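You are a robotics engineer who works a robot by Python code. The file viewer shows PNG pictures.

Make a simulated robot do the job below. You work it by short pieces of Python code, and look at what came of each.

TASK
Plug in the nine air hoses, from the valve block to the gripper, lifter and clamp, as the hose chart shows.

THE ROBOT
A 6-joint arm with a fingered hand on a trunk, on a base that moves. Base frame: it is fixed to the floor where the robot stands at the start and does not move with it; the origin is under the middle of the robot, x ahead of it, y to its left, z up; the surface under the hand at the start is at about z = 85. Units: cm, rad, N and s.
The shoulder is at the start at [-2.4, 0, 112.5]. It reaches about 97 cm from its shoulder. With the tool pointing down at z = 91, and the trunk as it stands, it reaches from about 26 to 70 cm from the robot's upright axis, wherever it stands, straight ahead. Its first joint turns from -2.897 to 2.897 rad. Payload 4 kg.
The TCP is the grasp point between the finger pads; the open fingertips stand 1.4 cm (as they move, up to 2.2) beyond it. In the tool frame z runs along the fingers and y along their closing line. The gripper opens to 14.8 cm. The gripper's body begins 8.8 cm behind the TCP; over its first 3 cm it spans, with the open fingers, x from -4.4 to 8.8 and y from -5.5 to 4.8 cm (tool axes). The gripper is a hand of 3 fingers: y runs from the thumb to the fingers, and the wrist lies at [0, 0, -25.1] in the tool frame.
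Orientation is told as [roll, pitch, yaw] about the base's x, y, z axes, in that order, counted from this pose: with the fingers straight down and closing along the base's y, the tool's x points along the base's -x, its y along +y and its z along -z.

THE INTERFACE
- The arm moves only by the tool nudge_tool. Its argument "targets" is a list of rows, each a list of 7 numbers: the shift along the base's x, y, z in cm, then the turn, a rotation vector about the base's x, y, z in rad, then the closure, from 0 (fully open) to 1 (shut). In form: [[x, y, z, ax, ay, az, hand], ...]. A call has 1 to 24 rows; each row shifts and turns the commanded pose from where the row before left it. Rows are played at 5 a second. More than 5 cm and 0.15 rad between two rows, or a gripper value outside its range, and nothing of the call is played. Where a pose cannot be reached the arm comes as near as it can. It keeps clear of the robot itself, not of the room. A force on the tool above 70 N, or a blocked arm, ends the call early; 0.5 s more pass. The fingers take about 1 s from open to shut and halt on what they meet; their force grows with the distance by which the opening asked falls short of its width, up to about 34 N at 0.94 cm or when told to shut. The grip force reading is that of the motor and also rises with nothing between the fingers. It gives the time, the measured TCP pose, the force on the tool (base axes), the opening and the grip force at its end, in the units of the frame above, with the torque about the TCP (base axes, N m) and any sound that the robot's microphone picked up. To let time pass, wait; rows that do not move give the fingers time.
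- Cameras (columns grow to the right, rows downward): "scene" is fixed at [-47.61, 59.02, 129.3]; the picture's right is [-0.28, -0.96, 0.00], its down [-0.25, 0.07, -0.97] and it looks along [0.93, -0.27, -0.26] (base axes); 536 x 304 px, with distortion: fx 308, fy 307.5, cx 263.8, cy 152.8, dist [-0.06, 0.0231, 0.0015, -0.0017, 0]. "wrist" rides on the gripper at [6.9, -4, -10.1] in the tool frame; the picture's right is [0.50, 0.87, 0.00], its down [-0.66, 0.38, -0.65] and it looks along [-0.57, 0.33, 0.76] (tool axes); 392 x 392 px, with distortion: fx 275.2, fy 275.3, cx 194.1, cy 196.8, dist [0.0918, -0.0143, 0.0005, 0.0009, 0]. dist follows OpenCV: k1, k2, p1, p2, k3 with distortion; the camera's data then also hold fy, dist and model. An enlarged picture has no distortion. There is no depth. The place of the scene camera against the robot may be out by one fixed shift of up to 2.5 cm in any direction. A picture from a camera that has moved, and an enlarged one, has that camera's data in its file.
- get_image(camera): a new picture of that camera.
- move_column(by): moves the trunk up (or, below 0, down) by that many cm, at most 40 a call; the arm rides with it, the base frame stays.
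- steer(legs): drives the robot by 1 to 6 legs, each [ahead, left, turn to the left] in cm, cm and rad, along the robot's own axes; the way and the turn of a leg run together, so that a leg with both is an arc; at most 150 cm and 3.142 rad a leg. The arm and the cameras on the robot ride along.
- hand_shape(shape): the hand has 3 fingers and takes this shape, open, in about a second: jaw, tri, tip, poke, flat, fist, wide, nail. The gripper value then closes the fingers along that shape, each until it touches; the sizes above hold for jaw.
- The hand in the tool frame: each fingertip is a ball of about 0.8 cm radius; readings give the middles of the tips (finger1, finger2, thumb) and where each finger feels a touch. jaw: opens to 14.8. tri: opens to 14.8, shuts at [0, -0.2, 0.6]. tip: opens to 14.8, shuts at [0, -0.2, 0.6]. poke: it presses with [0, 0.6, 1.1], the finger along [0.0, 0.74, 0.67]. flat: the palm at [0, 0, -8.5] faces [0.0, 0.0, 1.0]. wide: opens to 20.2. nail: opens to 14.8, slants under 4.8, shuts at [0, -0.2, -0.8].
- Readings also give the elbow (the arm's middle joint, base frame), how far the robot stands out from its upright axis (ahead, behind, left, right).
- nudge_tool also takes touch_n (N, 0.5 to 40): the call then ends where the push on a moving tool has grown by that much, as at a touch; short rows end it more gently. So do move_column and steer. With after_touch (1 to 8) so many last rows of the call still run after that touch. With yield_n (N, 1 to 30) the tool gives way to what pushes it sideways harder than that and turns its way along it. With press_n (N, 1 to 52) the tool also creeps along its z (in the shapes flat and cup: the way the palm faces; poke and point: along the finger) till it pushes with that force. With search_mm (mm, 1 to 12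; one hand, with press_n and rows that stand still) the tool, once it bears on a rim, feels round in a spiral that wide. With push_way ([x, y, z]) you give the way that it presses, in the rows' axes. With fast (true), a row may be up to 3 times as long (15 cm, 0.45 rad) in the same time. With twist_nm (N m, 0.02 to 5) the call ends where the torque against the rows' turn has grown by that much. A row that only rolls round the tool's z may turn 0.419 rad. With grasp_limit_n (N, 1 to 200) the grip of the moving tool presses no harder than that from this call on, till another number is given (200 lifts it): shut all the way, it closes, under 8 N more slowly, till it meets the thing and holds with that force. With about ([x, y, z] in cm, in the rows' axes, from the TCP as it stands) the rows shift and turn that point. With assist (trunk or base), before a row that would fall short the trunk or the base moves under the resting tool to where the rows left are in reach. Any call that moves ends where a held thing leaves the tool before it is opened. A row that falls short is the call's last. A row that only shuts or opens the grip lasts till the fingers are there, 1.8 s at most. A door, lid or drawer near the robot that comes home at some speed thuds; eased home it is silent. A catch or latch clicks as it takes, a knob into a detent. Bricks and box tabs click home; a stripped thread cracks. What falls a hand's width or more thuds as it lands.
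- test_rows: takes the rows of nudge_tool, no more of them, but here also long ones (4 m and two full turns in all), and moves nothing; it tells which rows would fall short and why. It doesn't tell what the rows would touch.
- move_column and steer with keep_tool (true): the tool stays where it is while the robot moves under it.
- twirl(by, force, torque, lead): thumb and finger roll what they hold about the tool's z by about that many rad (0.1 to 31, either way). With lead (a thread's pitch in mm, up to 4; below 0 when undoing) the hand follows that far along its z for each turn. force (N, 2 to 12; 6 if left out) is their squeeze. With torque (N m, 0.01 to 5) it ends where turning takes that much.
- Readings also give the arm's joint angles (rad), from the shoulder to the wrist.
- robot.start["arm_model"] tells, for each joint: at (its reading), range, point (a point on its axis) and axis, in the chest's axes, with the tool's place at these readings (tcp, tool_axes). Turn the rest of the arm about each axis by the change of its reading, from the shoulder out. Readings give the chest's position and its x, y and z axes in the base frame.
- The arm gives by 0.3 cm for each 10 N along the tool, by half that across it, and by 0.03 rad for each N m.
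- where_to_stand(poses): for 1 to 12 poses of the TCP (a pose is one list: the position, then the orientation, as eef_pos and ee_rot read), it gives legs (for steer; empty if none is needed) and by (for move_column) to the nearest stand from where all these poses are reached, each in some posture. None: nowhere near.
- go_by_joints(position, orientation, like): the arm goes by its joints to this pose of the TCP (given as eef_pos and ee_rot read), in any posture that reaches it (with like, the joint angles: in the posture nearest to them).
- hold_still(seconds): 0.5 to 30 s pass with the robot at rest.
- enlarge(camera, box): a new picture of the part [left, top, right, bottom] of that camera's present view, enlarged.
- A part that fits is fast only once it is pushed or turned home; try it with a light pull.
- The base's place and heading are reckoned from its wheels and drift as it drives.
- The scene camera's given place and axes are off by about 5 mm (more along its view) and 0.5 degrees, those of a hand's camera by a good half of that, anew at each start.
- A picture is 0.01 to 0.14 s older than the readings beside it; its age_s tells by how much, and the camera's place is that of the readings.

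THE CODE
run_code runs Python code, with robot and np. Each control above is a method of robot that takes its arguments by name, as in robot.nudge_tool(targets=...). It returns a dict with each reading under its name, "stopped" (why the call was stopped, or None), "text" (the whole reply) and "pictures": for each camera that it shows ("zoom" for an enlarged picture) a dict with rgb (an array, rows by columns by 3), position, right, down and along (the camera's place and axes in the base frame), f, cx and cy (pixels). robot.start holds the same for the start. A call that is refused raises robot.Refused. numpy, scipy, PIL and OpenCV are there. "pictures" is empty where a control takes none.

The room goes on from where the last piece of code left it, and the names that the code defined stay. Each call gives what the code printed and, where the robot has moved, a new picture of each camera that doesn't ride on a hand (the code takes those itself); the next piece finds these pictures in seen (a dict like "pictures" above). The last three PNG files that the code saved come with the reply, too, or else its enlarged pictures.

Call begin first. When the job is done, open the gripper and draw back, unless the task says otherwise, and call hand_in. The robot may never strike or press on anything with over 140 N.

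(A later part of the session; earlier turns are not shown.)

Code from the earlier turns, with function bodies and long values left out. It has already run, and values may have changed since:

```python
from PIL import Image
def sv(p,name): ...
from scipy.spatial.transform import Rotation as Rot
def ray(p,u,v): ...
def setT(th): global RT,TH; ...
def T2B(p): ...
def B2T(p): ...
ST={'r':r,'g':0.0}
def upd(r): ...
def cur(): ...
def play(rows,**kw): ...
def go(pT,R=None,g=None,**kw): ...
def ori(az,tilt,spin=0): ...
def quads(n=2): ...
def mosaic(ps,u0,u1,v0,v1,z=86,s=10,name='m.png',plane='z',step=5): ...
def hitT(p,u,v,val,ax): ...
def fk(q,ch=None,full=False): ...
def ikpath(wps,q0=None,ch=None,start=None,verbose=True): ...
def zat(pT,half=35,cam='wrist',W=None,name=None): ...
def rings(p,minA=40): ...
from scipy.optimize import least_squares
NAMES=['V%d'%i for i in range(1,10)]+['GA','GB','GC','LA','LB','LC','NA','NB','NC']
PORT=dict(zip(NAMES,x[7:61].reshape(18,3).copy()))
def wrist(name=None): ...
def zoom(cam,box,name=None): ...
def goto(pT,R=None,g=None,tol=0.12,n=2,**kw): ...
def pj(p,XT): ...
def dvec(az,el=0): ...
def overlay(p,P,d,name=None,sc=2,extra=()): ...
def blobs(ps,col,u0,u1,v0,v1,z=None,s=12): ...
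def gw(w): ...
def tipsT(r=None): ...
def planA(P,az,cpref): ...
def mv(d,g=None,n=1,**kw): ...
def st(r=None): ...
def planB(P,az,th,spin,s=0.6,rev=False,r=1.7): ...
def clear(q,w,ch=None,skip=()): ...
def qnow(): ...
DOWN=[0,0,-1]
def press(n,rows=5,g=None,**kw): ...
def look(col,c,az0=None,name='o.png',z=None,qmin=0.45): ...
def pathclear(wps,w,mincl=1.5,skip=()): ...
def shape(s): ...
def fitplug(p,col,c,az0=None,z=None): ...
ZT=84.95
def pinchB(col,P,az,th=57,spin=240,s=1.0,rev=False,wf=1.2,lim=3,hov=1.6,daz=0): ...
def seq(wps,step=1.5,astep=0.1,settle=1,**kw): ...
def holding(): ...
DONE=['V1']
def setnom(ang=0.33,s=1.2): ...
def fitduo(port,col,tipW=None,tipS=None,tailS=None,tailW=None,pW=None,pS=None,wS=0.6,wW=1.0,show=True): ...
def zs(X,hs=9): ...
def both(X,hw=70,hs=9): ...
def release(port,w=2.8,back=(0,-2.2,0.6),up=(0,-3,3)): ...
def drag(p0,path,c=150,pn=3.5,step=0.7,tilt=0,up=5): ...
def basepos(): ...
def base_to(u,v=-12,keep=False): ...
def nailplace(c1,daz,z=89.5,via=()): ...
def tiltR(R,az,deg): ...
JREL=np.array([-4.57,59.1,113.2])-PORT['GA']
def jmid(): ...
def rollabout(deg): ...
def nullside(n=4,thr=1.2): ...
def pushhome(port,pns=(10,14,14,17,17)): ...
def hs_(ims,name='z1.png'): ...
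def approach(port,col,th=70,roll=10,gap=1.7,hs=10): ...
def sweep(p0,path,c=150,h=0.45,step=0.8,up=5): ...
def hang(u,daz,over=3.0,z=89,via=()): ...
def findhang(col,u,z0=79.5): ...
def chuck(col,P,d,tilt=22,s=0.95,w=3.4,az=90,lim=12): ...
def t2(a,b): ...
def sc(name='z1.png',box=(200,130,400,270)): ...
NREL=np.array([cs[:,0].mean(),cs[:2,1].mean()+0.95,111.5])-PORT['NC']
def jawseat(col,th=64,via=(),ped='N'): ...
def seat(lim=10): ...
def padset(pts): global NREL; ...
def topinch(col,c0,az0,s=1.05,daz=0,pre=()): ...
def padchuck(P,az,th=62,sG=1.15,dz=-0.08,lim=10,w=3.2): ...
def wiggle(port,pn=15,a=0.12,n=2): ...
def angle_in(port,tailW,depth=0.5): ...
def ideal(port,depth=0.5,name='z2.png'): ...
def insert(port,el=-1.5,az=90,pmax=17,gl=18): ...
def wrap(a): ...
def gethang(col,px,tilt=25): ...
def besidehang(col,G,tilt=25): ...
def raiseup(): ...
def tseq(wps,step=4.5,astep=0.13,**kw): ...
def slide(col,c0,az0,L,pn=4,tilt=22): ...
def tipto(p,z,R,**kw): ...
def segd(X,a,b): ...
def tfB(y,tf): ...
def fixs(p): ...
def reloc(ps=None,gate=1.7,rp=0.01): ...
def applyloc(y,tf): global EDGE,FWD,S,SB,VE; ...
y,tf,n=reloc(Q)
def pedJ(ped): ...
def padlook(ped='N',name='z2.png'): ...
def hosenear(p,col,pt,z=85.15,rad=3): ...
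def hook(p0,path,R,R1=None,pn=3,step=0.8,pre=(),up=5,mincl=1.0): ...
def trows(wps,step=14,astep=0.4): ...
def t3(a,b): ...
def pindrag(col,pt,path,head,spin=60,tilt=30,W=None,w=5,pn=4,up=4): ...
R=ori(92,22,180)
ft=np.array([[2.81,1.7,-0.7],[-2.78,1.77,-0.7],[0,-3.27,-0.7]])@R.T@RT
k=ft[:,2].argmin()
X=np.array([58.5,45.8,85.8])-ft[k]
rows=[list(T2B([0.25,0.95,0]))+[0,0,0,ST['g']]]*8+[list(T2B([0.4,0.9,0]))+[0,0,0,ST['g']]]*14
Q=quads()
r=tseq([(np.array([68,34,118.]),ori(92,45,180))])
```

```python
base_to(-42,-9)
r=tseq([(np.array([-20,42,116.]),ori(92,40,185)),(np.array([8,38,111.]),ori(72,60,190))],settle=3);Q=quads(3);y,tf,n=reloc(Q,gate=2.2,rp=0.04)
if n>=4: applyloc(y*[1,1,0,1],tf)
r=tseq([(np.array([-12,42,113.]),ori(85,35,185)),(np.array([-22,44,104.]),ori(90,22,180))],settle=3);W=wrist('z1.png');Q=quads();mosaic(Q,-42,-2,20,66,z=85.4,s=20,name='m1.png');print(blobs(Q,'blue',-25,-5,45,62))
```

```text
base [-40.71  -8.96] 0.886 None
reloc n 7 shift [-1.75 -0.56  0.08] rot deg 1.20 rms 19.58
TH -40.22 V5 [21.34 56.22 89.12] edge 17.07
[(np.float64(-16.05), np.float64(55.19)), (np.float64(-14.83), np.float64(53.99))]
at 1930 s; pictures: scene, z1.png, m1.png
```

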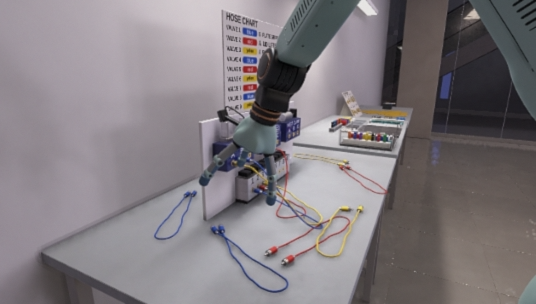

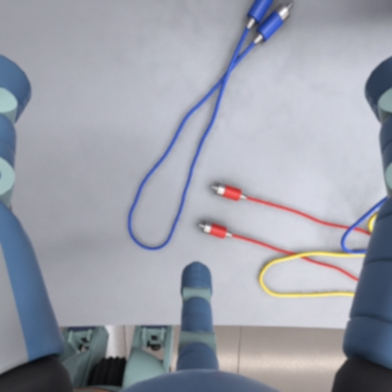

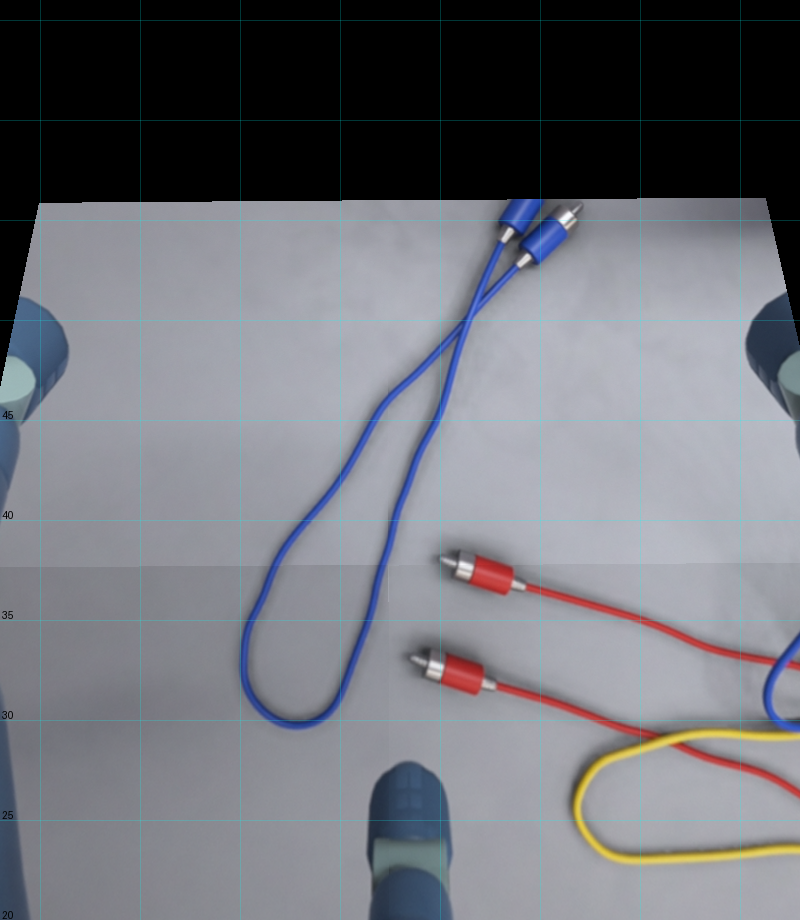

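```python
def reloc(ps=None,gate=1.2,rp=0.02):
    ps=ps or quads(3);free=[n for n in NAMES if n not in DONE];M=np.array([PORT[n] for n in free]);det=[]
    for p in ps:
        for u,v,a,b in rings(p,60): det.append((p,u,v,ray(p,u,v) if 0 else None))
    c0=np.array([B2T(ps[0]['position'])[0],57,95])
    def tf(y,X): return (np.array(X)-c0)@Rot.from_euler('z',y[3]).as_matrix().T+c0+y[:3]
    if not det: print('reloc: no rings');return np.zeros(4),tf,0
    best=(1e9,)
    for dv in np.arange(-3,3.1,0.5):
        H=np.array([hitT(p,u,v,PORT['V5'][1]+dv,1) for p,u,v,_ in det])
        for du in np.arange(-3.5,3.6,0.25):
            D=np.linalg.norm(H[:,None]-(M+[du,dv,0])[None],axis=2);c=np.minimum(D.min(1),1.5).sum()+0.08*np.hypot(du,dv)
            if c<best[0]: best=(c,du,dv,D)
    D=best[3];obs=[(p,u,v,D[i].argmin()) for i,(p,u,v,_) in enumerate(det) if D[i].min()<gate]
    if not obs: print('reloc: no match');return np.zeros(4),tf,0
    def f(y): return np.r_[np.concatenate([pj(p,tf(y,M[j]))[0]-[u,v] for p,u,v,j in obs])/0.7,y[:2]/1.5,y[2]/0.15,y[3]/rp]
    s=least_squares(f,np.array([best[1],best[2],0,0]),loss='soft_l1');y=s.x;rms=0.7*np.sqrt(np.mean(s.fun[:-4]**2))
    print('reloc',[free[o[3]] for o in obs],'of',len(det),'shift',y[:3],'rot deg %.2f'%np.degrees(y[3]),'rms %.2f'%rms)
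    return y,tf,(len(obs) if rms<1.5 else 0)
def relook(**kw):
    y,tf,n=reloc(**kw)
    if n>=3: applyloc(y*[1,1,0,1],tf)
    else: print('NOT applied')
r=tseq([(np.array([-12,42,113.]),ori(85,35,185)),(np.array([10,38,111.]),ori(72,60,190))],settle=3);W=wrist('z1.png');relook(rp=0.04);relook()
```

```text
reloc ['GC', 'V4', 'V5', 'V6', 'LB', 'V6', 'V7', 'V8', 'V9'] of 9 shift [-0.18  0.06 -0.04] rot deg -0.09 rms 0.21
TH -40.30 V5 [21.08 56.3  89.12] edge 17.15
reloc ['GC', 'V4', 'V5', 'V6', 'LB', 'V6', 'V7', 'V8', 'V9'] of 9 shift [-0.   -0.   -0.03] rot deg 0.01 rms 0.21
TH -40.30 V5 [21.09 56.3  89.12] edge 17.14
at 1933 s; pictures: scene, z1.png
```

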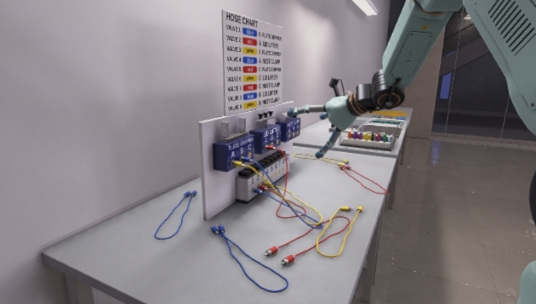

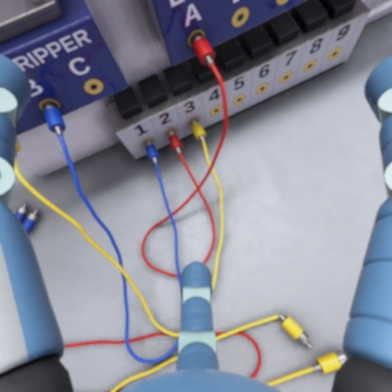

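```python
r=tseq([(np.array([-12,42,113.]),ori(85,35,185)),(np.array([-22,44,104.]),ori(120,5,180)),(np.array([-23,44,97.]),ori(200,0,180))],settle=2);shape('tri');W=wrist()
print(ikpath([(np.array([-22,43,88.]),ori(320,28,300)),(np.array([-30,33,88.]),ori(320,28,300))]))
H,ha=hosenear(W,'blue',np.array([-24.2,44.]),rad=1.8);print(H,ha)
pindrag('blue',H,[H+dvec(228)[:2]*12],320,spin=300,tilt=28,W=W)
r=tseq([(np.array([-22,46,100.]),ori(150,0,180)),(np.array([-20,48,102.]),ori(85,25,180))],settle=2);mv([0,0,0],g=0,n=4);W=wrist();Q=quads();mosaic(Q,-42,-2,20,66,z=85.4,s=20,name='m1.png');print(blobs(Q,'blue',-35,-5,35,62))
```

```text
q [ 0.19  0.96  0.    1.37 -0.47  1.06  0.3 ] margin 0.95 err 0.000 minq6 0.86 elbow [-35.64  24.76 132.97] wrist [-31.01  50.57 110.13]
  q [ 0.06  0.77  0.    1.83 -0.51  0.85  0.55] margin 0.73 err 0.000 minq6 0.85 elbow [-39.92  21.48 139.18] wrist [-39.01  40.57 110.13]
(array([ 0.06,  0.77,  0.  ,  1.83, -0.51,  0.85,  0.55]), np.float64(0.7336193565721083), np.float64(4.261494196285143e-05), np.float64(0.8536062272372176))
[-23.83  43.76] 60.869555517614586
[-23.83  43.77] 60.91777497499774 0
STOPPED stopped in row 4: the force on the tool changed by as much as was asked; the commanded pose now lies on the row's line, as far along as the tool got
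[-23.76  43.32  86.05] None
T [-29.85  32.98  88.28] F [1.45 2.15 5.  ] w 4.97 ff 0.0 tips [[2.93, 1.73, 0.66], [-2.78, 1.59, 0.68], [-0.01, -3.32, 0.56]] touch None | None []
[(np.float64(-20.54), np.float64(49.83)), (np.float64(-22.63), np.float64(44.31))]
at 1955 s; pictures: scene, z1.png, m1.png
```

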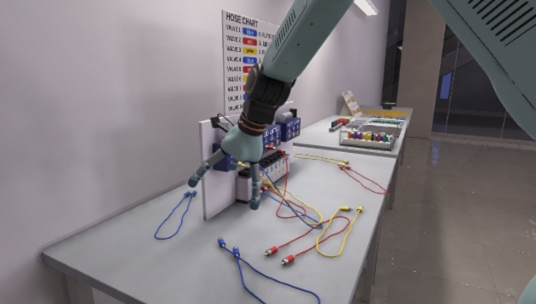

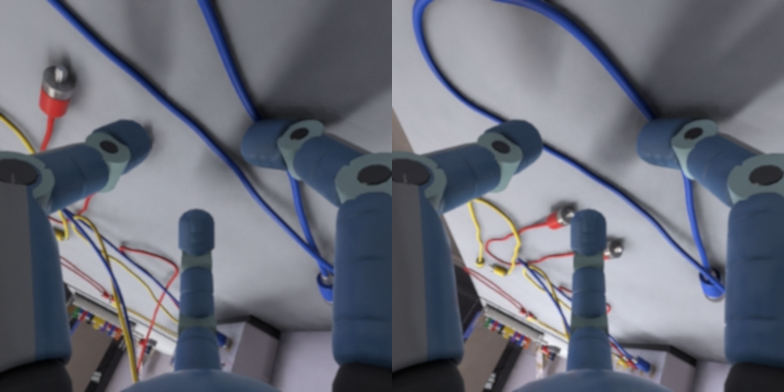

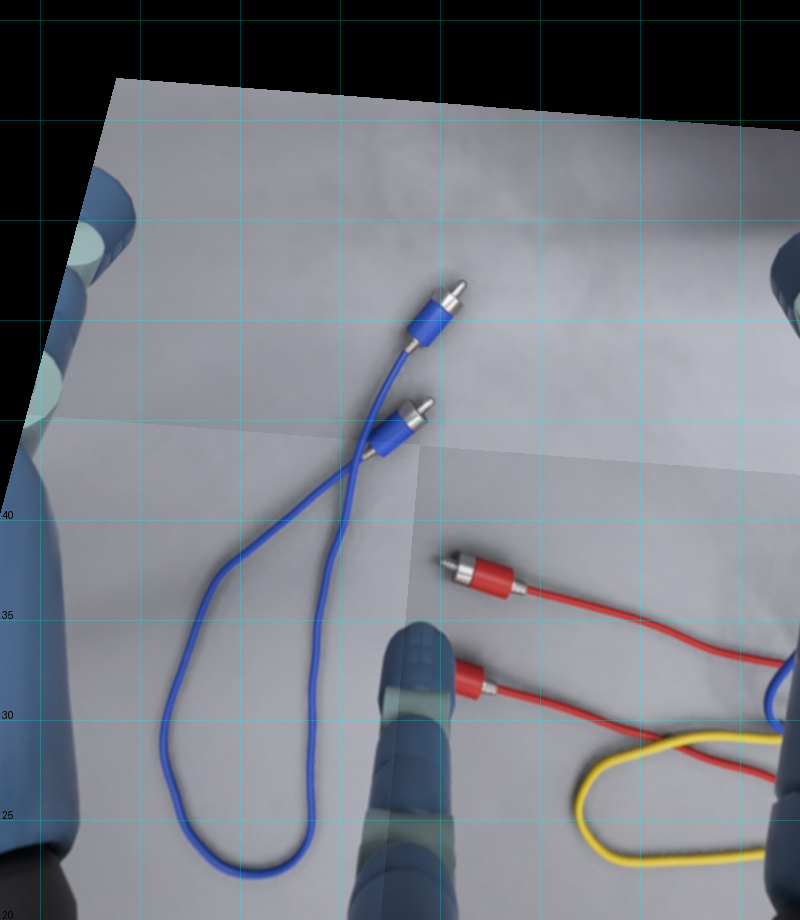

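```python
def nailpick(col,c0,cpref,az0=None,lift=2.4,wopen=3.6,lim=6,anyc=False):
    X=np.array([c0[0],c0[1],ZT+5.5]);R=ori(cpref,0,180)
    pathclear([(X+[0,0,4],R),(X,R)],8)
    go(X+[0,0,4],R,g=gw(8),settle=0);shape('nail');go(X,R,g=gw(8))
    P,az=look(col,c0,az0,name=None,z=85.68);ims=[ST['ov']]
    c=az+90+180*np.round((cpref-az-90)/180) if not anyc else az+30+60*np.round((cpref-az-30)/60)
    X,c=planA(P,az,c);X[2]=ZT;R=ori(c,0,180)
    pathclear([(X+[0,0,4],R),(X,R)],7,mincl=0.8)
    go(X+[0,0,3],R,g=gw(wopen));mv([0,0,0],n=2)
    goto(X+[0,0,1.0],R,tol=0.15)
    r=go(X+[0,0,-0.6],R,step=0.2,touch_n=2.5);print('touch z',tipsT()[:,2],r.get('touch'))
    ims.append(zoom('wrist',[100,100,300,300])['rgb'])
    r=press(3,rows=4)
    r=press(3,rows=10,g=1.0,grasp_limit_n=lim)
    r=mv([0,0,lift],n=int(np.ceil(lift/0.8)));st()
    ims.append(zoom('wrist',[100,100,300,300])['rgb']);Image.fromarray(np.hstack(ims)).save('z1.png')
    ST['held']=dict(c=c,az=az)
    if not holding(): raise Exception('nail pick failed')
    return P,az,c
P,az,c=nailpick('blue',(-20.5,49.9),140,az0=50);print(az,c)
r=nailplace((-17,54),wrap(100-az),z=90,via=[(-16,51)])
r=tseq([(np.array([-19,46,100.]),ori(88,30,205))],settle=2);mv([0,0,0],g=gw(12),n=3);W=wrist();Q=quads();mosaic(Q,-38,-2,30,66,z=85.4,s=20,name='m1.png');print(blobs(Q,'blue',-35,-5,35,62))
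```

```text
plug blue [-21.1   49.07  85.68] az 53.5 q 0.94
STOPPED stopped in row 6: the force on the tool changed by as much as was asked; the commanded pose now lies on the row's line, as far along as the tool got
touch z [85.82 85.82 85.84] [None, None, [0.04, -2.6, 0.02]]
T [-20.63  50.5   87.17] F [-0.22 -0.05  0.2 ] w 2.02 ff 4.3 tips [[1.22, 0.83, -0.93], [-1.41, 0.64, -1.02], [0.01, -1.89, -0.98]] touch [[0.81, 0.8, -0.91], [-0.91, 0.51, -1.01], [-0.27, -1.2, -1.12]] | None []
53.52608973710841 143.5260897371084
STOPPED stopped in row 5: the force on the tool changed by as much as was asked; the commanded pose now lies on the row's line, as far along as the tool got
[(np.float64(-27.68), np.float64(54.51)), (np.float64(-16.36), np.float64(54.52))]
at 1990 s; pictures: scene, z1.png, m1.png
```

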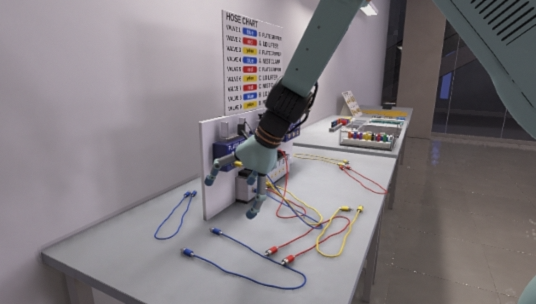

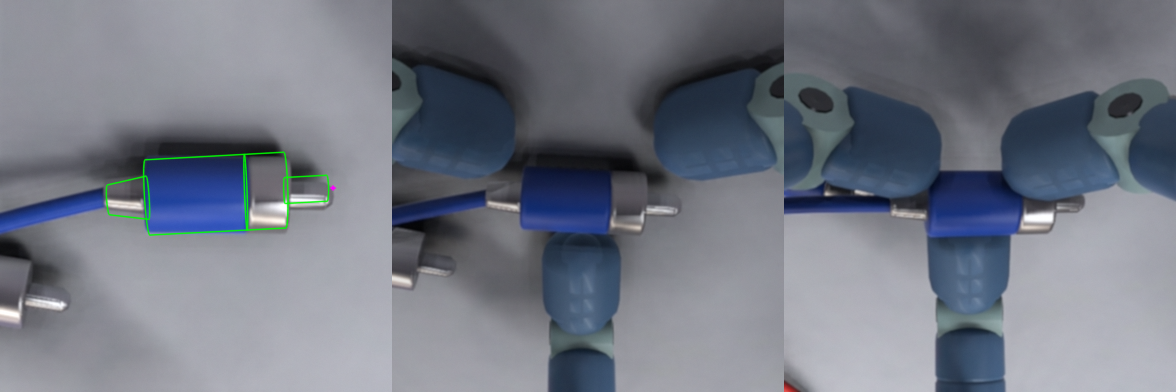

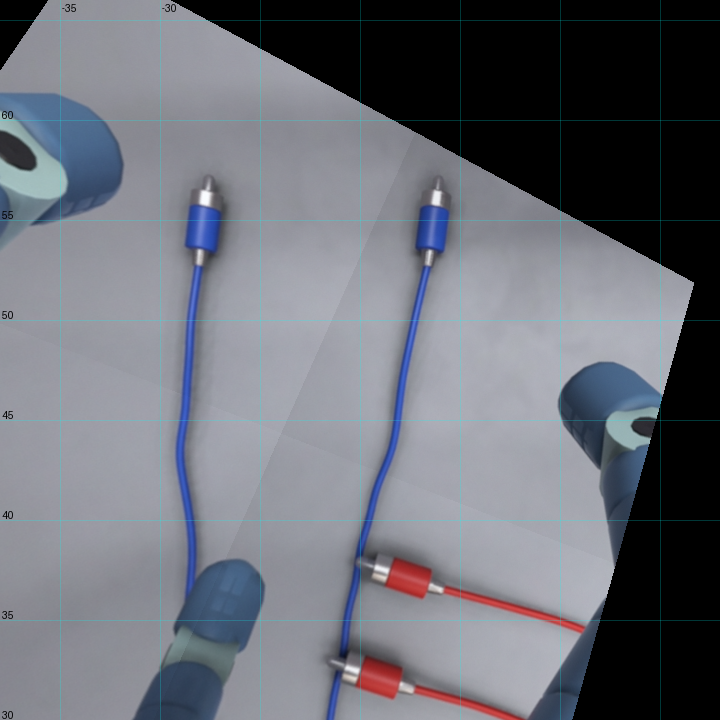

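```python
base_to(-52,-9,keep=True)
r=tseq([(np.array([-12,44,110.]),ori(88,52,225)),(np.array([-4,48,116.]),ori(90,64,240))],settle=2);padlook('G');print(qnow())
```

```text
base [-52.28  -9.19] 0.889 None
[0.95 0.7  0.   1.38 1.49 0.84 1.23]
at 2000 s; pictures: scene, z2.png
```

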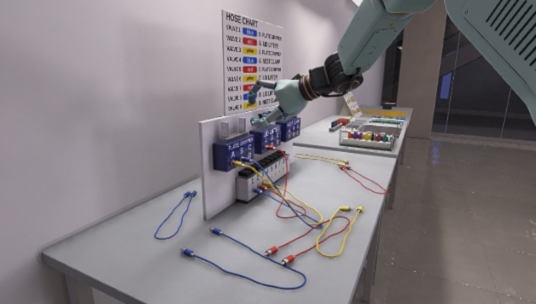

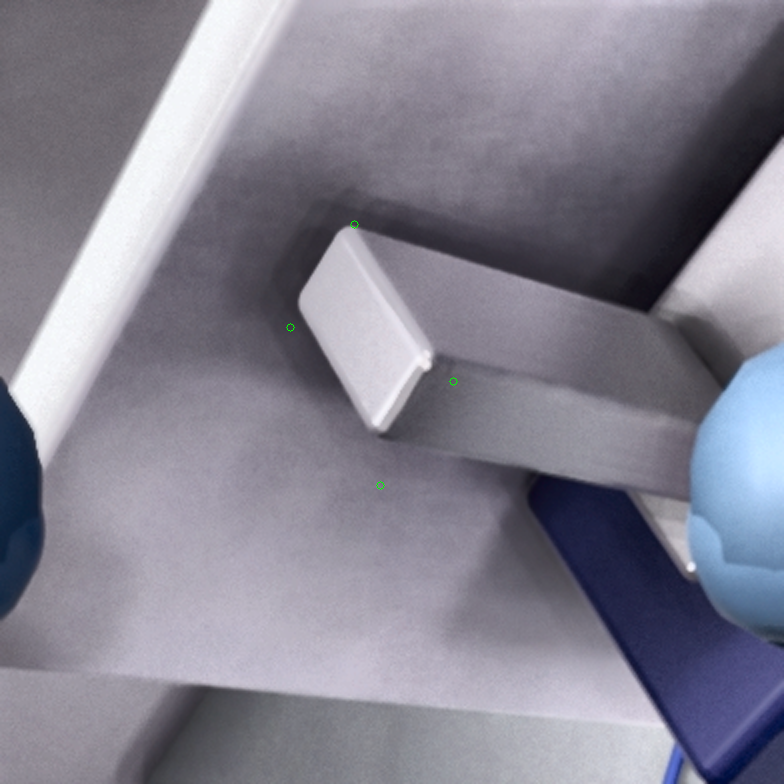

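```python
def pedset(ped,pts):
    global NREL,JREL
    z=113.2 if ped=='G' else 111.5
    cs=np.array([hitT(ST['Zp'],a/2,b/2,z+0.02,2) for a,b in pts]);n=np.array([cs[:,0].mean(),cs[:2,1].mean()+0.95,z])-PORT['GA' if ped=='G' else 'NC'];print(cs,'shift',n-(JREL if ped=='G' else NREL))
    if ped=='G': JREL=n
    else: NREL=n
pedset('G',[(378,436),(436,358),(299,303),(349,226)])
def topinch(col,c0,az0,s=1.1,daz=0,pre=()):
    P=np.array([c0[0],c0[1],85.7])-dvec(az0);X,R=planB(P,az0+daz,57,240,s=s,r=1.5)
    wps=list(pre)+[(X-dvec(az0+daz)*2+[0,0,9],R),(X+[0,0,3],R)];print(ikpath(wps,verbose=False));pathclear(wps,6,mincl=0.8);shape('tri');mv([0,0,0],g=gw(4.6),n=3);seq(wps,step=4,astep=0.13)
    P,az=pinchB(col,P,az0,s=s,daz=daz);ST['ss']=float(((tipsT()-P)@dvec(az))[:2].mean());r=mv([0,0,1.2],n=2);st()
    ST['ims'].append(both(B2T(cur()[0]),hw=66,hs=7));hs_(ST['ims']);tz=tipsT()[:2,2];print('tips z',tz)
    if not holding() or tz.min()<86.1: raise Exception('pinch failed')
    ST['ims']=[]
def ledge(col,ped,via=(),over=0.95,th=62):
    J=pedJ(ped);R=ori(90,th,240);m=np.array(ST['r']['fingertips'])[:2].mean(0);M=J+[0,-0.4-over+np.clip(ST['ss'],0.9,1.5),0]
    X=M+[0,0,1.5]-B2T(R@m);X0=B2T(cur()[0])
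    wps=[(X0+[0,0,2.0],cur()[1])]+list(via)+[(X+[0,-5,2],R),(X+[0,0,0.6],R),(X,R)];pathclear(wps[:-2],2,mincl=1)
    r=seq(wps,step=3,astep=0.12,settle=2);st()
    if not holding(): raise Exception('lost on the way')
    e=M-tipsT()[:2].mean(0);e[2]=0;print('err',e);a=both(J+[0,0,0.7],hw=66,hs=8)
    r=mv(e+[0,0,-0.45],n=2)
    for k in range(7):
        r=play([list(T2B([0,0,-0.17]))+[0,0,0,ST['g']]]+[[0,0,0,0,0,0,ST['g']]]*2);mz=(tipsT()[:2].mean(0)-M);Fz=B2T(r['mean force'])[2]
        if not holding() or Fz>1.5 or mz[2]<0.55: break
    print('down',mz,'Fz %.1f'%Fz,r.get('touch'))
    r=mv([0,0,0],g=gw(2.0),n=3);r=mv([0,0,0],g=gw(3.2),n=3)
    P,az=look(col,(J[0],J[1]-0.2),90,name=None,z=J[2]+0.73);print(P-J);ST['ims']=[a,ST['ov']];hs_(ST['ims'],'z2.png')
    if abs(P[0]-J[0])>0.8 or abs(az-90)>20: raise Exception('plug not on the ledge')
    P[0]=np.clip(P[0],J[0]-0.3,J[0]+0.3);return P,az
topinch('blue',(-27.7,54.5),83,pre=[(np.array([-14,44,112.]),ori(88,60,240)),(np.array([-26,46,104.]),ori(84,57,240))])
```

```text
[[ -5.09  58.01 113.22]
 [ -4.16  57.96 113.22]
 [ -5.1   59.91 113.22]
 [ -4.19  59.88 113.22]] shift [0.1  0.21 0.  ]
(array([0.48, 0.92, 0.  , 1.82, 2.66, 0.69, 0.22]), np.float64(0.20108505160426793), np.float64(1.6870895005641966e-05), np.float64(0.6328859536846517))
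plug blue [-27.87  53.7   85.65] az 82.2 q 0.96
STOPPED stopped in row 5: the force on the tool changed by as much as was asked; the commanded pose now lies on the row's line, as far along as the tool got
touch z [85.82 86.   88.72] [[2.17, 1.78, 1.09], [-2.31, 1.84, 1.11], None]
tips z [85.84 85.92 87.97] [[1.76, 1.5, 1.07], [-1.83, 1.42, 1.09], None]
T [-27.66  54.81  86.72] F [ 0.13 -0.37  2.91] w 1.19 ff 0.0 tips [[1.42, 0.6, 0.66], [-1.33, 0.54, 0.59], [0.04, -1.46, 0.62]] touch [[1.08, 0.9, 0.74], [-1.02, 0.91, 0.74], None] | None []
tips z [85.86 85.94 87.6 ] s 1.3394424918135845
T [-27.62  54.85  87.87] F [-0.09 -1.13  0.3 ] w 1.23 ff 0.1 tips [[1.3, 0.98, 0.7], [-1.32, 1.09, 0.7], [0.04, -1.46, 0.62]] touch [[0.67, 1.04, 0.67], [-0.72, 0.99, 0.63], None] | None []
tips z [86.67 86.57]
at 2018 s; pictures: scene, z1.png
```

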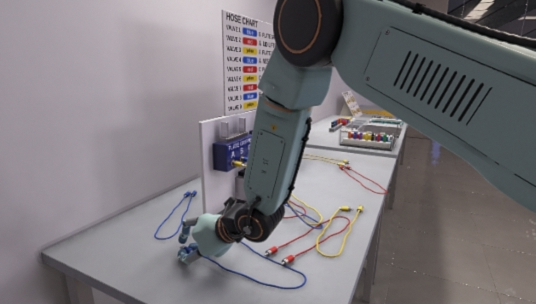

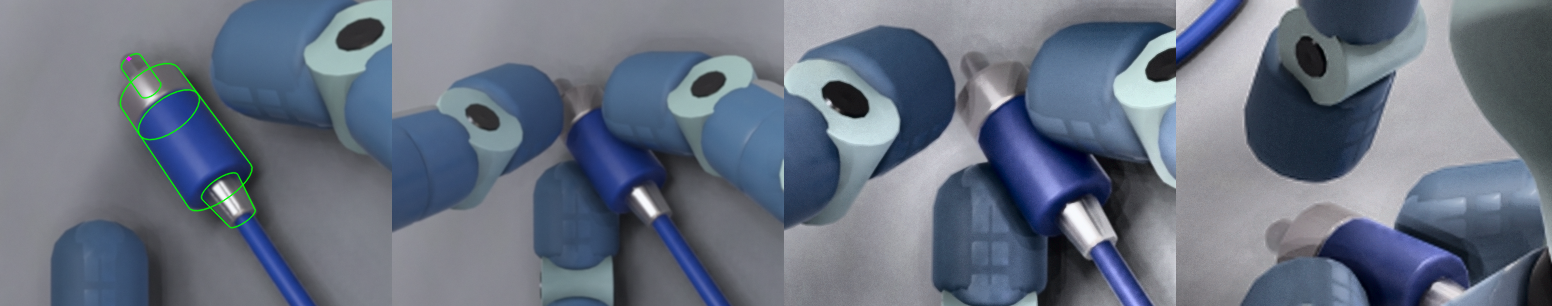

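```python
P,az=ledge('blue','G',via=[(np.array([-25,52,102.]),ori(85,59,240)),(np.array([-14,50,115.]),ori(89,62,240))])
padchuck(P,az,dz=-0.2)
```

```text
T [ -4.47  58.13 116.02] F [-0.05  0.1   0.4 ] w 1.27 ff 0.0 tips [[1.28, 0.64, 0.61], [-1.3, 0.61, 0.66], [0.04, -1.46, 0.62]] touch [[0.75, 0.62, 0.58], [-0.68, 0.74, 0.65], None] | None []
err [-0.16 -0.03  0.  ]
down [-0.21 -0.04  0.97] Fz 3.8 [[0.74, 0.59, 0.6], [-0.78, 0.48, 0.56], None]
plug blue [ -7.84  56.63 113.93] az -134.4 q -0.00
Traceback (most recent call last):
  File "code247", line 1, in <module>
    P,az=ledge('blue','G',via=[(np.array([-25,52,102.]),ori(85,59,240)),(np.array([-14,50,115.]),ori(89,62,240))])
         ~~~~~^^^^^^^^^^^^^^^^^^^^^^^^^^^^^^^^^^^^^^^^^^^^^^^^^^^^^^^^^^^^^^^^^^^^^^^^^^^^^^^^^^^^^^^^^^^^^^^^^^^^
  File "code246", line 28, in ledge
    P,az=look(col,(J[0],J[1]-0.2),90,name=None,z=J[2]+0.73);print(P-J);ST['ims']=[a,ST['ov']];hs_(ST['ims'],'z2.png')
         ~~~~^^^^^^^^^^^^^^^^^^^^^^^^^^^^^^^^^^^^^^^^^^^^^^
  File "code39", line 10, in look
    if q<qmin: sv(W,'w.png');raise Exception('poor plug fit')
                             ^^^^^^^^^^^^^^^^^^^^^^^^^^^^^^^^
Exception: poor plug fit
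at 2031 s; pictures: scene, w.png
```

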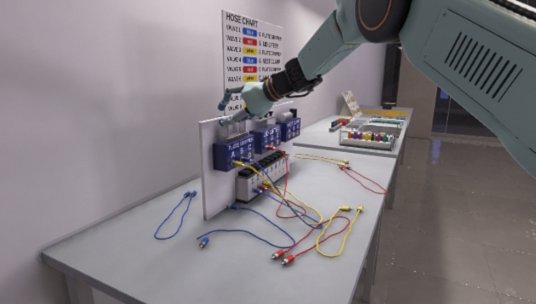

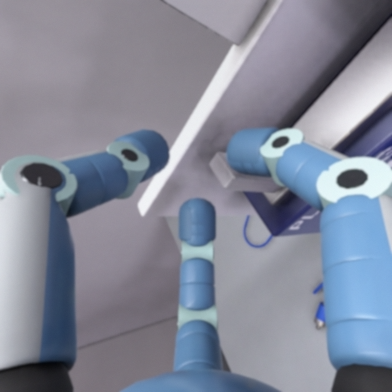

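```python
PEDZ={'G':113.47,'N':111.58}
def pedset(ped,pts):
    global NREL,JREL
    z=PEDZ[ped]
    cs=np.array([hitT(ST['Zp'],a/2,b/2,z,2) for a,b in pts]);n=np.array([cs[:,0].mean(),cs[:2,1].mean()+0.95,z])-PORT['GA' if ped=='G' else 'NC'];print(cs,'shift',n-(JREL if ped=='G' else NREL))
    if ped=='G': JREL=n
    else: NREL=n
pedset('G',[(378,436),(436,358),(299,303),(349,226)])
r=mv([0,-5,2],n=3);r=tseq([(np.array([-14,44,112.]),ori(88,50,215)),(np.array([-18,42,104.]),ori(80,36,190))],settle=2);mv([0,0,0],g=0,n=4)
W=wrist('z1.png');Q=quads();mosaic(Q,-38,8,18,66,z=85.4,s=18,name='m1.png');print(blobs(Q,'blue',-35,5,35,62))
```

```text
[[ -4.91  57.75 113.47]
 [ -4.01  57.7  113.47]
 [ -4.93  59.6  113.47]
 [ -4.04  59.57 113.47]] shift [ 0.16 -0.26  0.27]
[(np.float64(-24.13), np.float64(61.21))]
at 2037 s; pictures: scene, z1.png, m1.png
```

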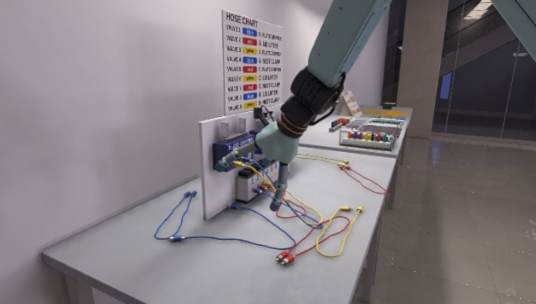

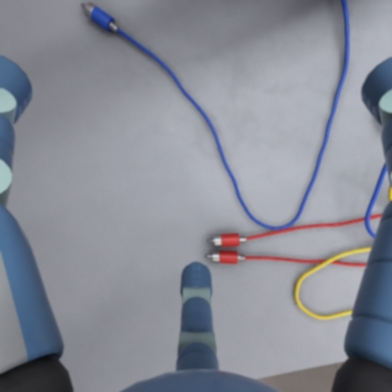

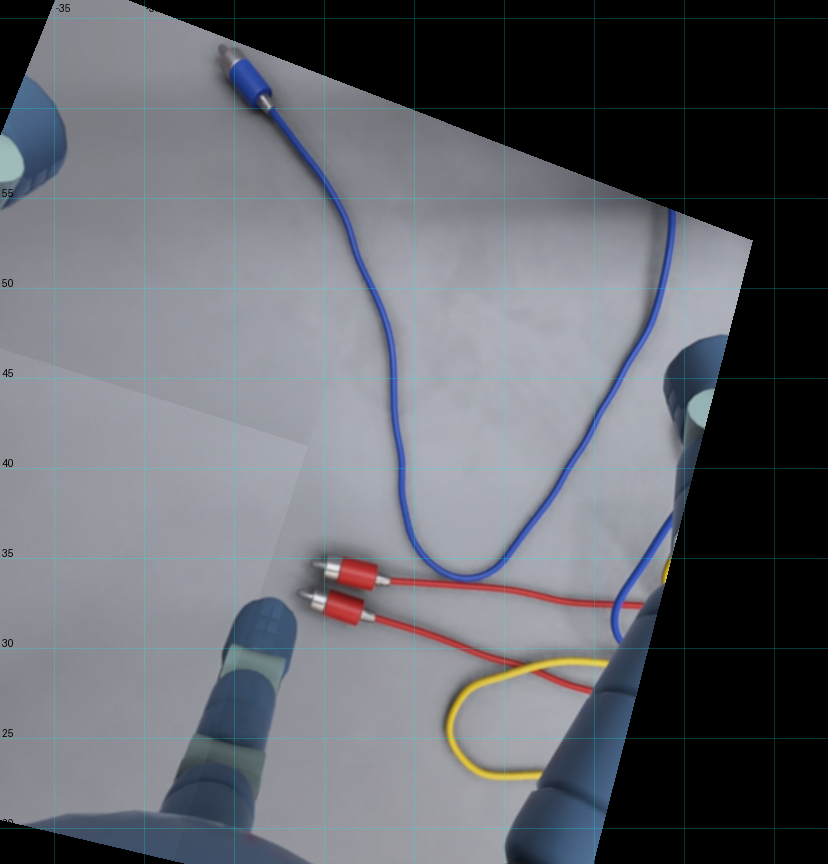

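```python
hook((-12.2,36.5),[(-19,40),(-26,37),(-29,31),(-28,22.5)],ori(60,16,180),R1=ori(70,10,180),pre=[(np.array([-14,38,99.]),ori(60,16,180))],mincl=0.8)
r=tseq([(np.array([-22,46,104.]),ori(80,28,185))],settle=2);mv([0,0,0],g=0,n=4);upd(robot.hold_still(seconds=5))
W=wrist('z1.png');Q=quads();mosaic(Q,-42,4,18,66,z=85.4,s=18,name='m1.png');print(blobs(Q,'blue',-35,0,35,62))
```

```text
(10.47, 'G', 'cam')
STOPPED stopped in row 7: the force on the tool changed by as much as was asked; the commanded pose now lies on the row's line, as far along as the tool got
tips [[-10.91  37.13  86.12]
 [-12.29  36.54  85.83]
 [-12.42  37.92  86.09]]
T [-27.99  23.15  86.52] F [-0.09 -0.21  3.7 ] w 0.38 ff 0.0 tips [[0.84, 0.54, 0.62], [-0.7, 0.48, 0.64], [-0.08, -0.89, 0.63]] touch [None, [-0.72, 0.33, 1.53], None] | None []
[(np.float64(-20.23), np.float64(53.1)), (np.float64(-13.57), np.float64(46.38))]
at 2069 s; pictures: scene, z1.png, m1.png
```

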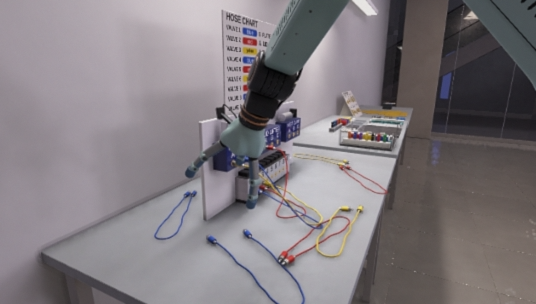

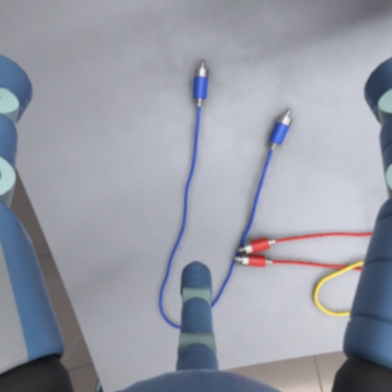

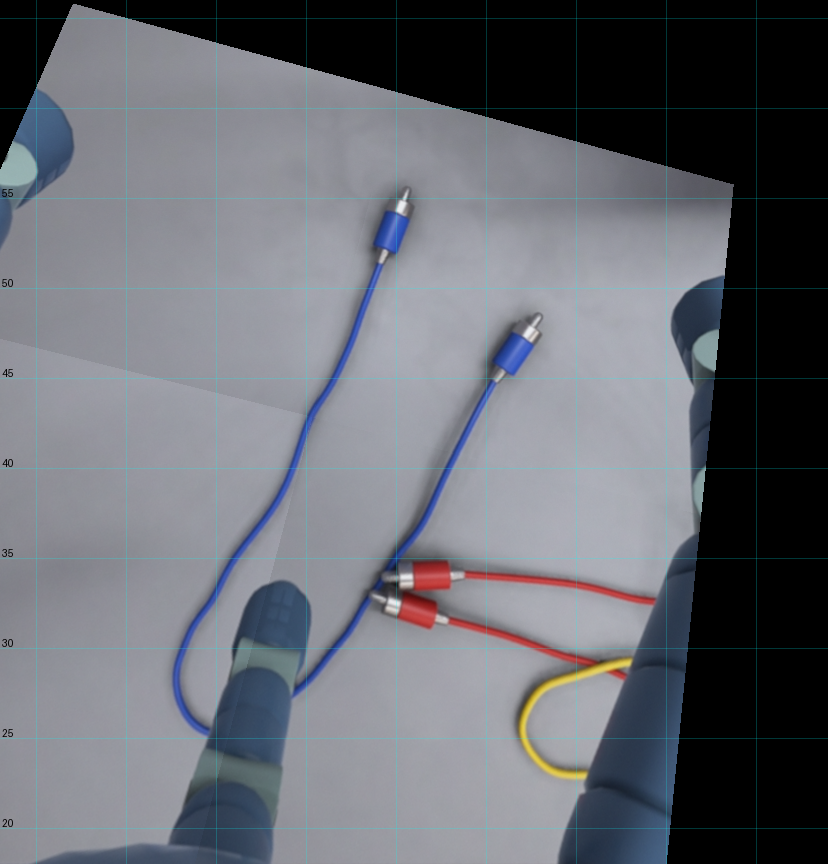

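```python
def ledge(col,ped,via=(),over=0.6,th=62,lim=9,drop=0.72):
    J=pedJ(ped);R=ori(90,th,240);m=np.array(ST['r']['fingertips'])[:2].mean(0);ss=float(np.clip(ST['ss'],0.9,1.5));M=J+[0,-0.4-over+ss,0]
    X=M+[0,0,1.5]-B2T(R@m);X0=B2T(cur()[0])
    wps=[(X0+[0,0,2.0],cur()[1])]+list(via)+[(X+[0,-5,2],R),(X+[0,0,0.6],R),(X,R)];pathclear(wps[:-2],2,mincl=1)
    r=seq(wps,step=3,astep=0.12,settle=2);st()
    if not holding(): raise Exception('lost on the way')
    ims=[both(J+[0,0,0.7],hw=66,hs=8)]
    for k in range(9):
        e=M-tipsT()[:2].mean(0);e[2]=0
        r=play([list(T2B(e*(0.9 if k<2 else 0.5)+[0,0,-0.3 if k==0 else -0.15]))+[0,0,0,ST['g']]]+[[0,0,0,0,0,0,ST['g']]]*2);mz=(tipsT()[:2].mean(0)-M);Fz=B2T(r['mean force'])[2]
        if not holding() or Fz>1.5 or mz[2]<0.5: break
    print('down',mz,'Fz %.1f'%Fz,r['fingertips'],r.get('touch'))
    yl=np.mean(np.array(r['fingertips'])[:2,1]);dz=drop+(yl-0.62)*1.0-Fz*0.02
    r=mv([0,0,0],g=gw(1.8),n=2)
    r=mv([0,-(ss-0.95)+0.05,-dz],n=3);r=mv([0,0,0],n=2);print('open',tipsT()-M,r.get('touch'),B2T(r['mean force']));ims.append(both(J+[0,0,0.7],hw=66,hs=8))
    r=mv([0,0,0],g=1.0,n=5,grasp_limit_n=4);st()
    r=mv([0,0,0.1],n=3,grasp_limit_n=lim);r=mv([0,-0.4,0.8],n=3);st();ims.append(both(J+[0,0,1.0],hw=66,hs=8))
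    Image.fromarray(np.vstack([np.hstack(ims[:2]),np.hstack([ims[2],0*ims[2]])]).astype(np.uint8)).save('z2.png')
    if not holding() or any(t is None for t in r['touch']): raise Exception('not seated')
    setnom(0.31,1.05);r=mv([0,-4.5,2],n=4)
topinch('blue',(-20.2,53.1),71,daz=10,pre=[(np.array([-22,45,102.]),ori(82,50,230))])
ledge('blue','G',via=[(np.array([-19,51,102.]),ori(85,59,240)),(np.array([-12,50,115.]),ori(89,62,240))])
```

```text
(array([0.61, 0.96, 0.  , 1.72, 2.5 , 0.66, 0.32]), np.float64(0.36611208499817494), np.float64(7.292717025009541e-05), np.float64(0.3704979681127577))
code47:29: RuntimeWarning: invalid value encountered in scalar divide
  return P,az,-res[0].fun/render(p,P,d).sum()
plug blue [-26.61  58.7   85.65] az 161.0 q nan
SHORT 2.706273483521687 0.43983718447666453
touch z [86.35 86.15 89.17] None
tips z [86.24 86.18 88.52] None
T [-26.99  56.38  86.81] F [ 0.16 -0.28  0.08] w 1.14 ff 0.1 tips [[1.14, 0.68, 0.49], [-1.07, 0.57, 0.62], [0.07, -1.45, 0.55]] touch None | None []
tips z [85.98 85.98 87.71] s -0.28919752231643114
T [-26.93  56.73  88.52] F [-0.61  0.4  -0.2 ] w 1.21 ff 0.1 tips [[1.17, 0.68, 0.67], [-1.29, 0.72, 0.62], [0.07, -1.45, 0.55]] touch None | None []
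tips z [87.59 87.57]
Traceback (most recent call last):
  File "code250", line 21, in <module>
    topinch('blue',(-20.2,53.1),71,daz=10,pre=[(np.array([-22,45,102.]),ori(82,50,230))])
    ~~~~~~~^^^^^^^^^^^^^^^^^^^^^^^^^^^^^^^^^^^^^^^^^^^^^^^^^^^^^^^^^^^^^^^^^^^^^^^^^^^^^^
  File "code246", line 13, in topinch
    if not holding() or tz.min()<86.1: raise Exception('pinch failed')
                                       ^^^^^^^^^^^^^^^^^^^^^^^^^^^^^^^
Exception: pinch failed
at 2093 s; pictures: scene, z1.png
```

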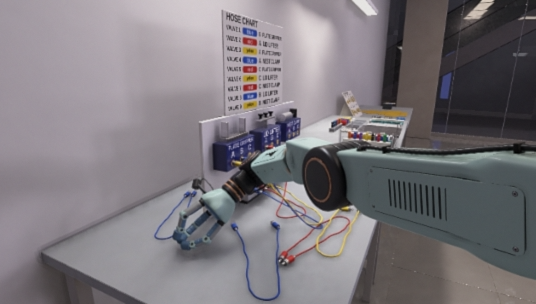

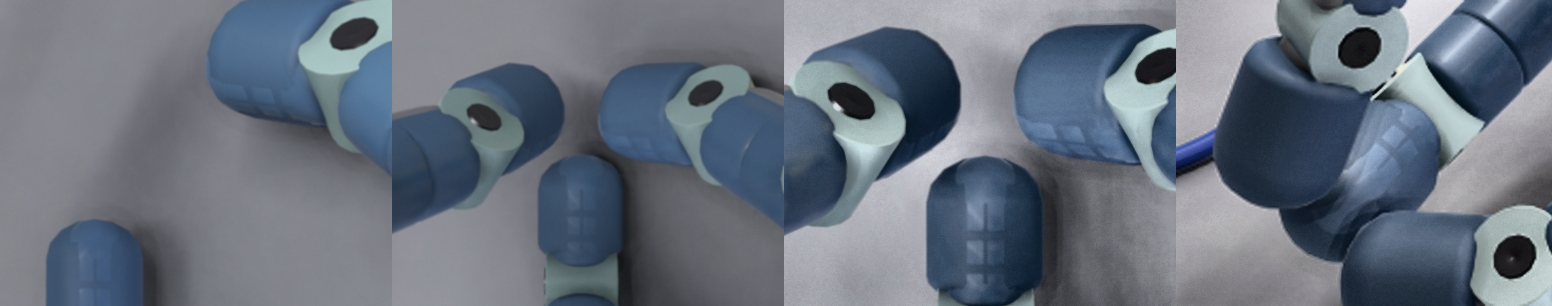

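```python
def look(col,c,az0=None,name='o.png',z=None,qmin=0.45):
    W=wrist();z=z or ZT+0.75
    X=np.array([c[0],c[1],z]);dist=np.linalg.norm(B2T(W['position'])-X);half=max(33,275*4.0/dist)
    Z=zat(X,half,W=W);ST['Z']=Z
    b=blobs([Z],col,c[0]-5,c[0]+5,c[1]-5,c[1]+5,z)
    if b: c=min(b,key=lambda q:np.hypot(q[0]-c[0],q[1]-c[1]))
    P,az,q=fitplug(Z,col,c,az0,z);im=overlay(Z,P,dvec(az),name,sc=1);ST['ov']=im
    print('plug',col,P,'az %.1f q %.2f'%(az,q))
    if not q>=qmin or np.hypot(*(P+dvec(az)-X)[:2])>4 or (az0 is not None and abs(wrap(az-az0))>40): sv(W,'w.png');raise Exception('poor plug fit')
    return P,az
print(qnow(),clear(qnow(),1.2),B2T(fk(qnow(),None,True)[2][4]),np.degrees(np.arctan2(*B2T(cur()[1][:,2])[1::-1])))
X0=B2T(cur()[0]);wps=[(X0+[0,-4,4],ori(125,57,240)),(np.array([-24,46,100.]),ori(100,50,230)),(np.array([-17,42,104.]),ori(85,30,190))];print(ikpath(wps),pathclear(wps,1.5,mincl=0.5))
r=tseq(wps,step=2.5,astep=0.1,settle=2);mv([0,0,0],g=0,n=4)
W=wrist('z1.png');Q=quads();mosaic(Q,-42,8,16,66,z=85.4,s=18,name='m1.png');print(blobs(Q,'blue',-35,5,30,62))
```

```text
[0.68 1.57 0.   0.33 1.02 1.48 1.17] (1.88, 'table', 'tip') [ -8.86  46.29 102.41] 150.11717846236309
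  q [0.71 1.03 0.   1.42 1.42 0.99 0.78] margin 0.69 err 0.000 minq6 0.99 elbow [-30.76  17.71 131.47] wrist [-14.87  35.51 106.17]
  q [0.74 0.65 0.   1.89 1.7  0.68 0.59] margin 0.68 err 0.000 minq6 0.68 elbow [-35.6   11.52 143.38] wrist [-20.67  27.08 116.11]
  q [0.75 0.54 0.   1.72 0.75 0.51 1.03] margin 0.68 err 0.000 minq6 0.51 elbow [-37.41   9.08 146.16] wrist [-18.09  29.51 125.71]
(array([0.75, 0.54, 0.  , 1.72, 0.75, 0.51, 1.03]), np.float64(0.6771973257668802), np.float64(6.974406204154896e-05), np.float64(0.5138648800752861)) (3.63, 'panel', 'cam')
[(np.float64(-12.02), np.float64(51.71)), (np.float64(-6.03), np.float64(41.99))]
at 2100 s; pictures: scene, z1.png, m1.png
```

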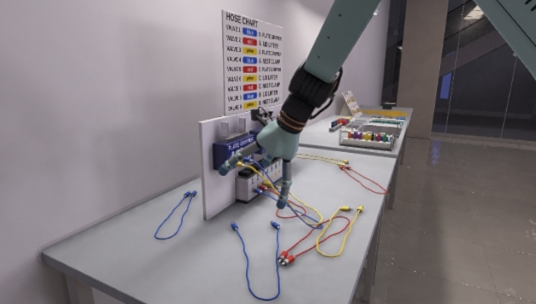

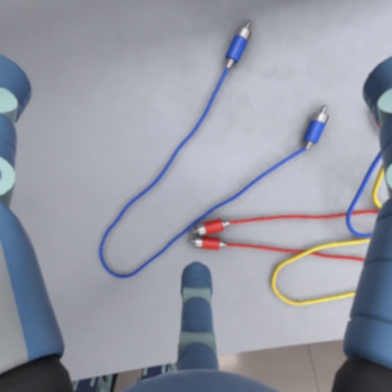

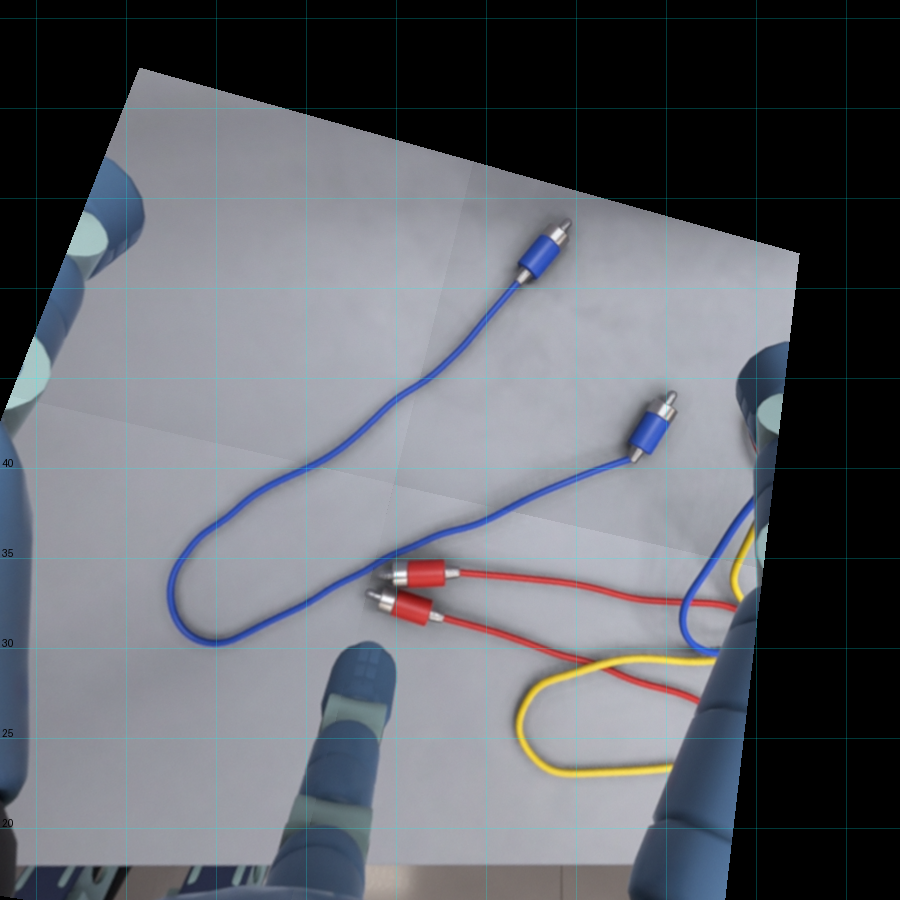

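```python
topinch('blue',(-12.0,51.7),52,daz=19,pre=[(np.array([-18,44,101.]),ori(78,50,230))])
ledge('blue','G',via=[(np.array([-16,48,96.]),ori(80,58,240)),(np.array([-16,48,108.]),ori(85,60,240)),(np.array([-11,50,115.]),ori(89,62,240))])
```

```text
(array([0.69, 1.  , 0.  , 1.63, 2.58, 0.59, 0.33]), np.float64(0.28083447467308176), np.float64(2.0223264734557683e-05), np.float64(0.43340452363809756))
plug blue [-12.66  50.75  85.65] az 50.7 q 0.92
STOPPED stopped in row 6: the force on the tool changed by as much as was asked; the commanded pose now lies on the row's line, as far along as the tool got
touch z [85.93 85.85 88.85] [[2.22, 1.81, 1.1], [-2.17, 1.82, 1.05], None]
tips z [85.79 85.73 88.11] [[1.79, 1.53, 1.12], [-1.81, 1.37, 0.87], None]
T [-12.03  51.74  86.66] F [-0.14  0.15  0.3 ] w 2.05 ff 3.0 tips [[1.36, 0.74, 0.44], [-1.41, 0.67, 0.5], [-0.08, -1.48, 0.39]] touch [[0.75, 0.58, 0.75], [-0.97, 0.84, 0.4], None] | None []
tips z [85.8  85.82 87.69] s 1.1721892557243032
T [-11.92  51.54  87.88] F [-0.28  0.02 -0.2 ] w 2.05 ff 2.9 tips [[1.49, 0.67, 0.44], [-1.41, 0.67, 0.5], [-0.08, -1.48, 0.39]] touch [[0.71, 0.59, 0.59], [-0.86, 0.81, 0.34], None] | None []
tips z [87.08 87.04]
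T [ -4.46  58.28 115.75] F [-0.11  0.02 -0.31] w 1.18 ff 0.0 tips [[1.2, 0.6, 0.63], [-1.2, 0.65, 0.64], [0.02, -1.44, 0.59]] touch None | None []
Traceback (most recent call last):
  File "code252", line 2, in <module>
    ledge('blue','G',via=[(np.array([-16,48,96.]),ori(80,58,240)),(np.array([-16,48,108.]),ori(85,60,240)),(np.array([-11,50,115.]),ori(89,62,240))])
    ~~~~~^^^^^^^^^^^^^^^^^^^^^^^^^^^^^^^^^^^^^^^^^^^^^^^^^^^^^^^^^^^^^^^^^^^^^^^^^^^^^^^^^^^^^^^^^^^^^^^^^^^^^^^^^^^^^^^^^^^^^^^^^^^^^^^^^^^^^^^^^^^^
  File "code250", line 6, in ledge
    if not holding(): raise Exception('lost on the way')
                      ^^^^^^^^^^^^^^^^^^^^^^^^^^^^^^^^^^
Exception: lost on the way
at 2128 s; pictures: scene, z1.png
```

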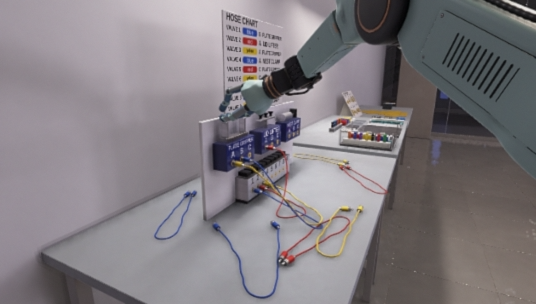

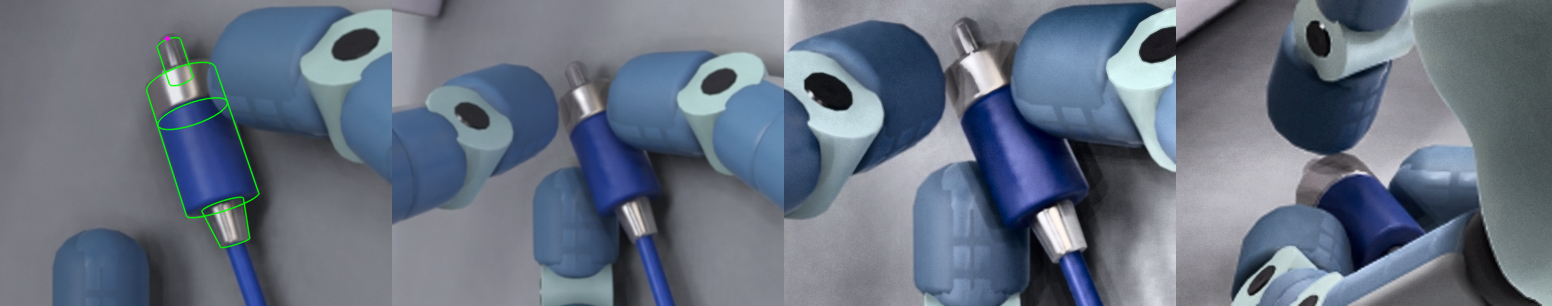

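```python
r=mv([0,-5,2],n=3);r=tseq([(np.array([-14,44,112.]),ori(88,50,215)),(np.array([-18,44,104.]),ori(84,30,190))],settle=2);mv([0,0,0],g=0,n=4)
W=wrist('z1.png');Q=quads();mosaic(Q,-38,8,18,66,z=85.4,s=18,name='m1.png');print(blobs(Q,'blue',-35,5,35,62))
```

```text
[(np.float64(-5.29), np.float64(41.68))]
at 2137 s; pictures: scene, z1.png, m1.png
```

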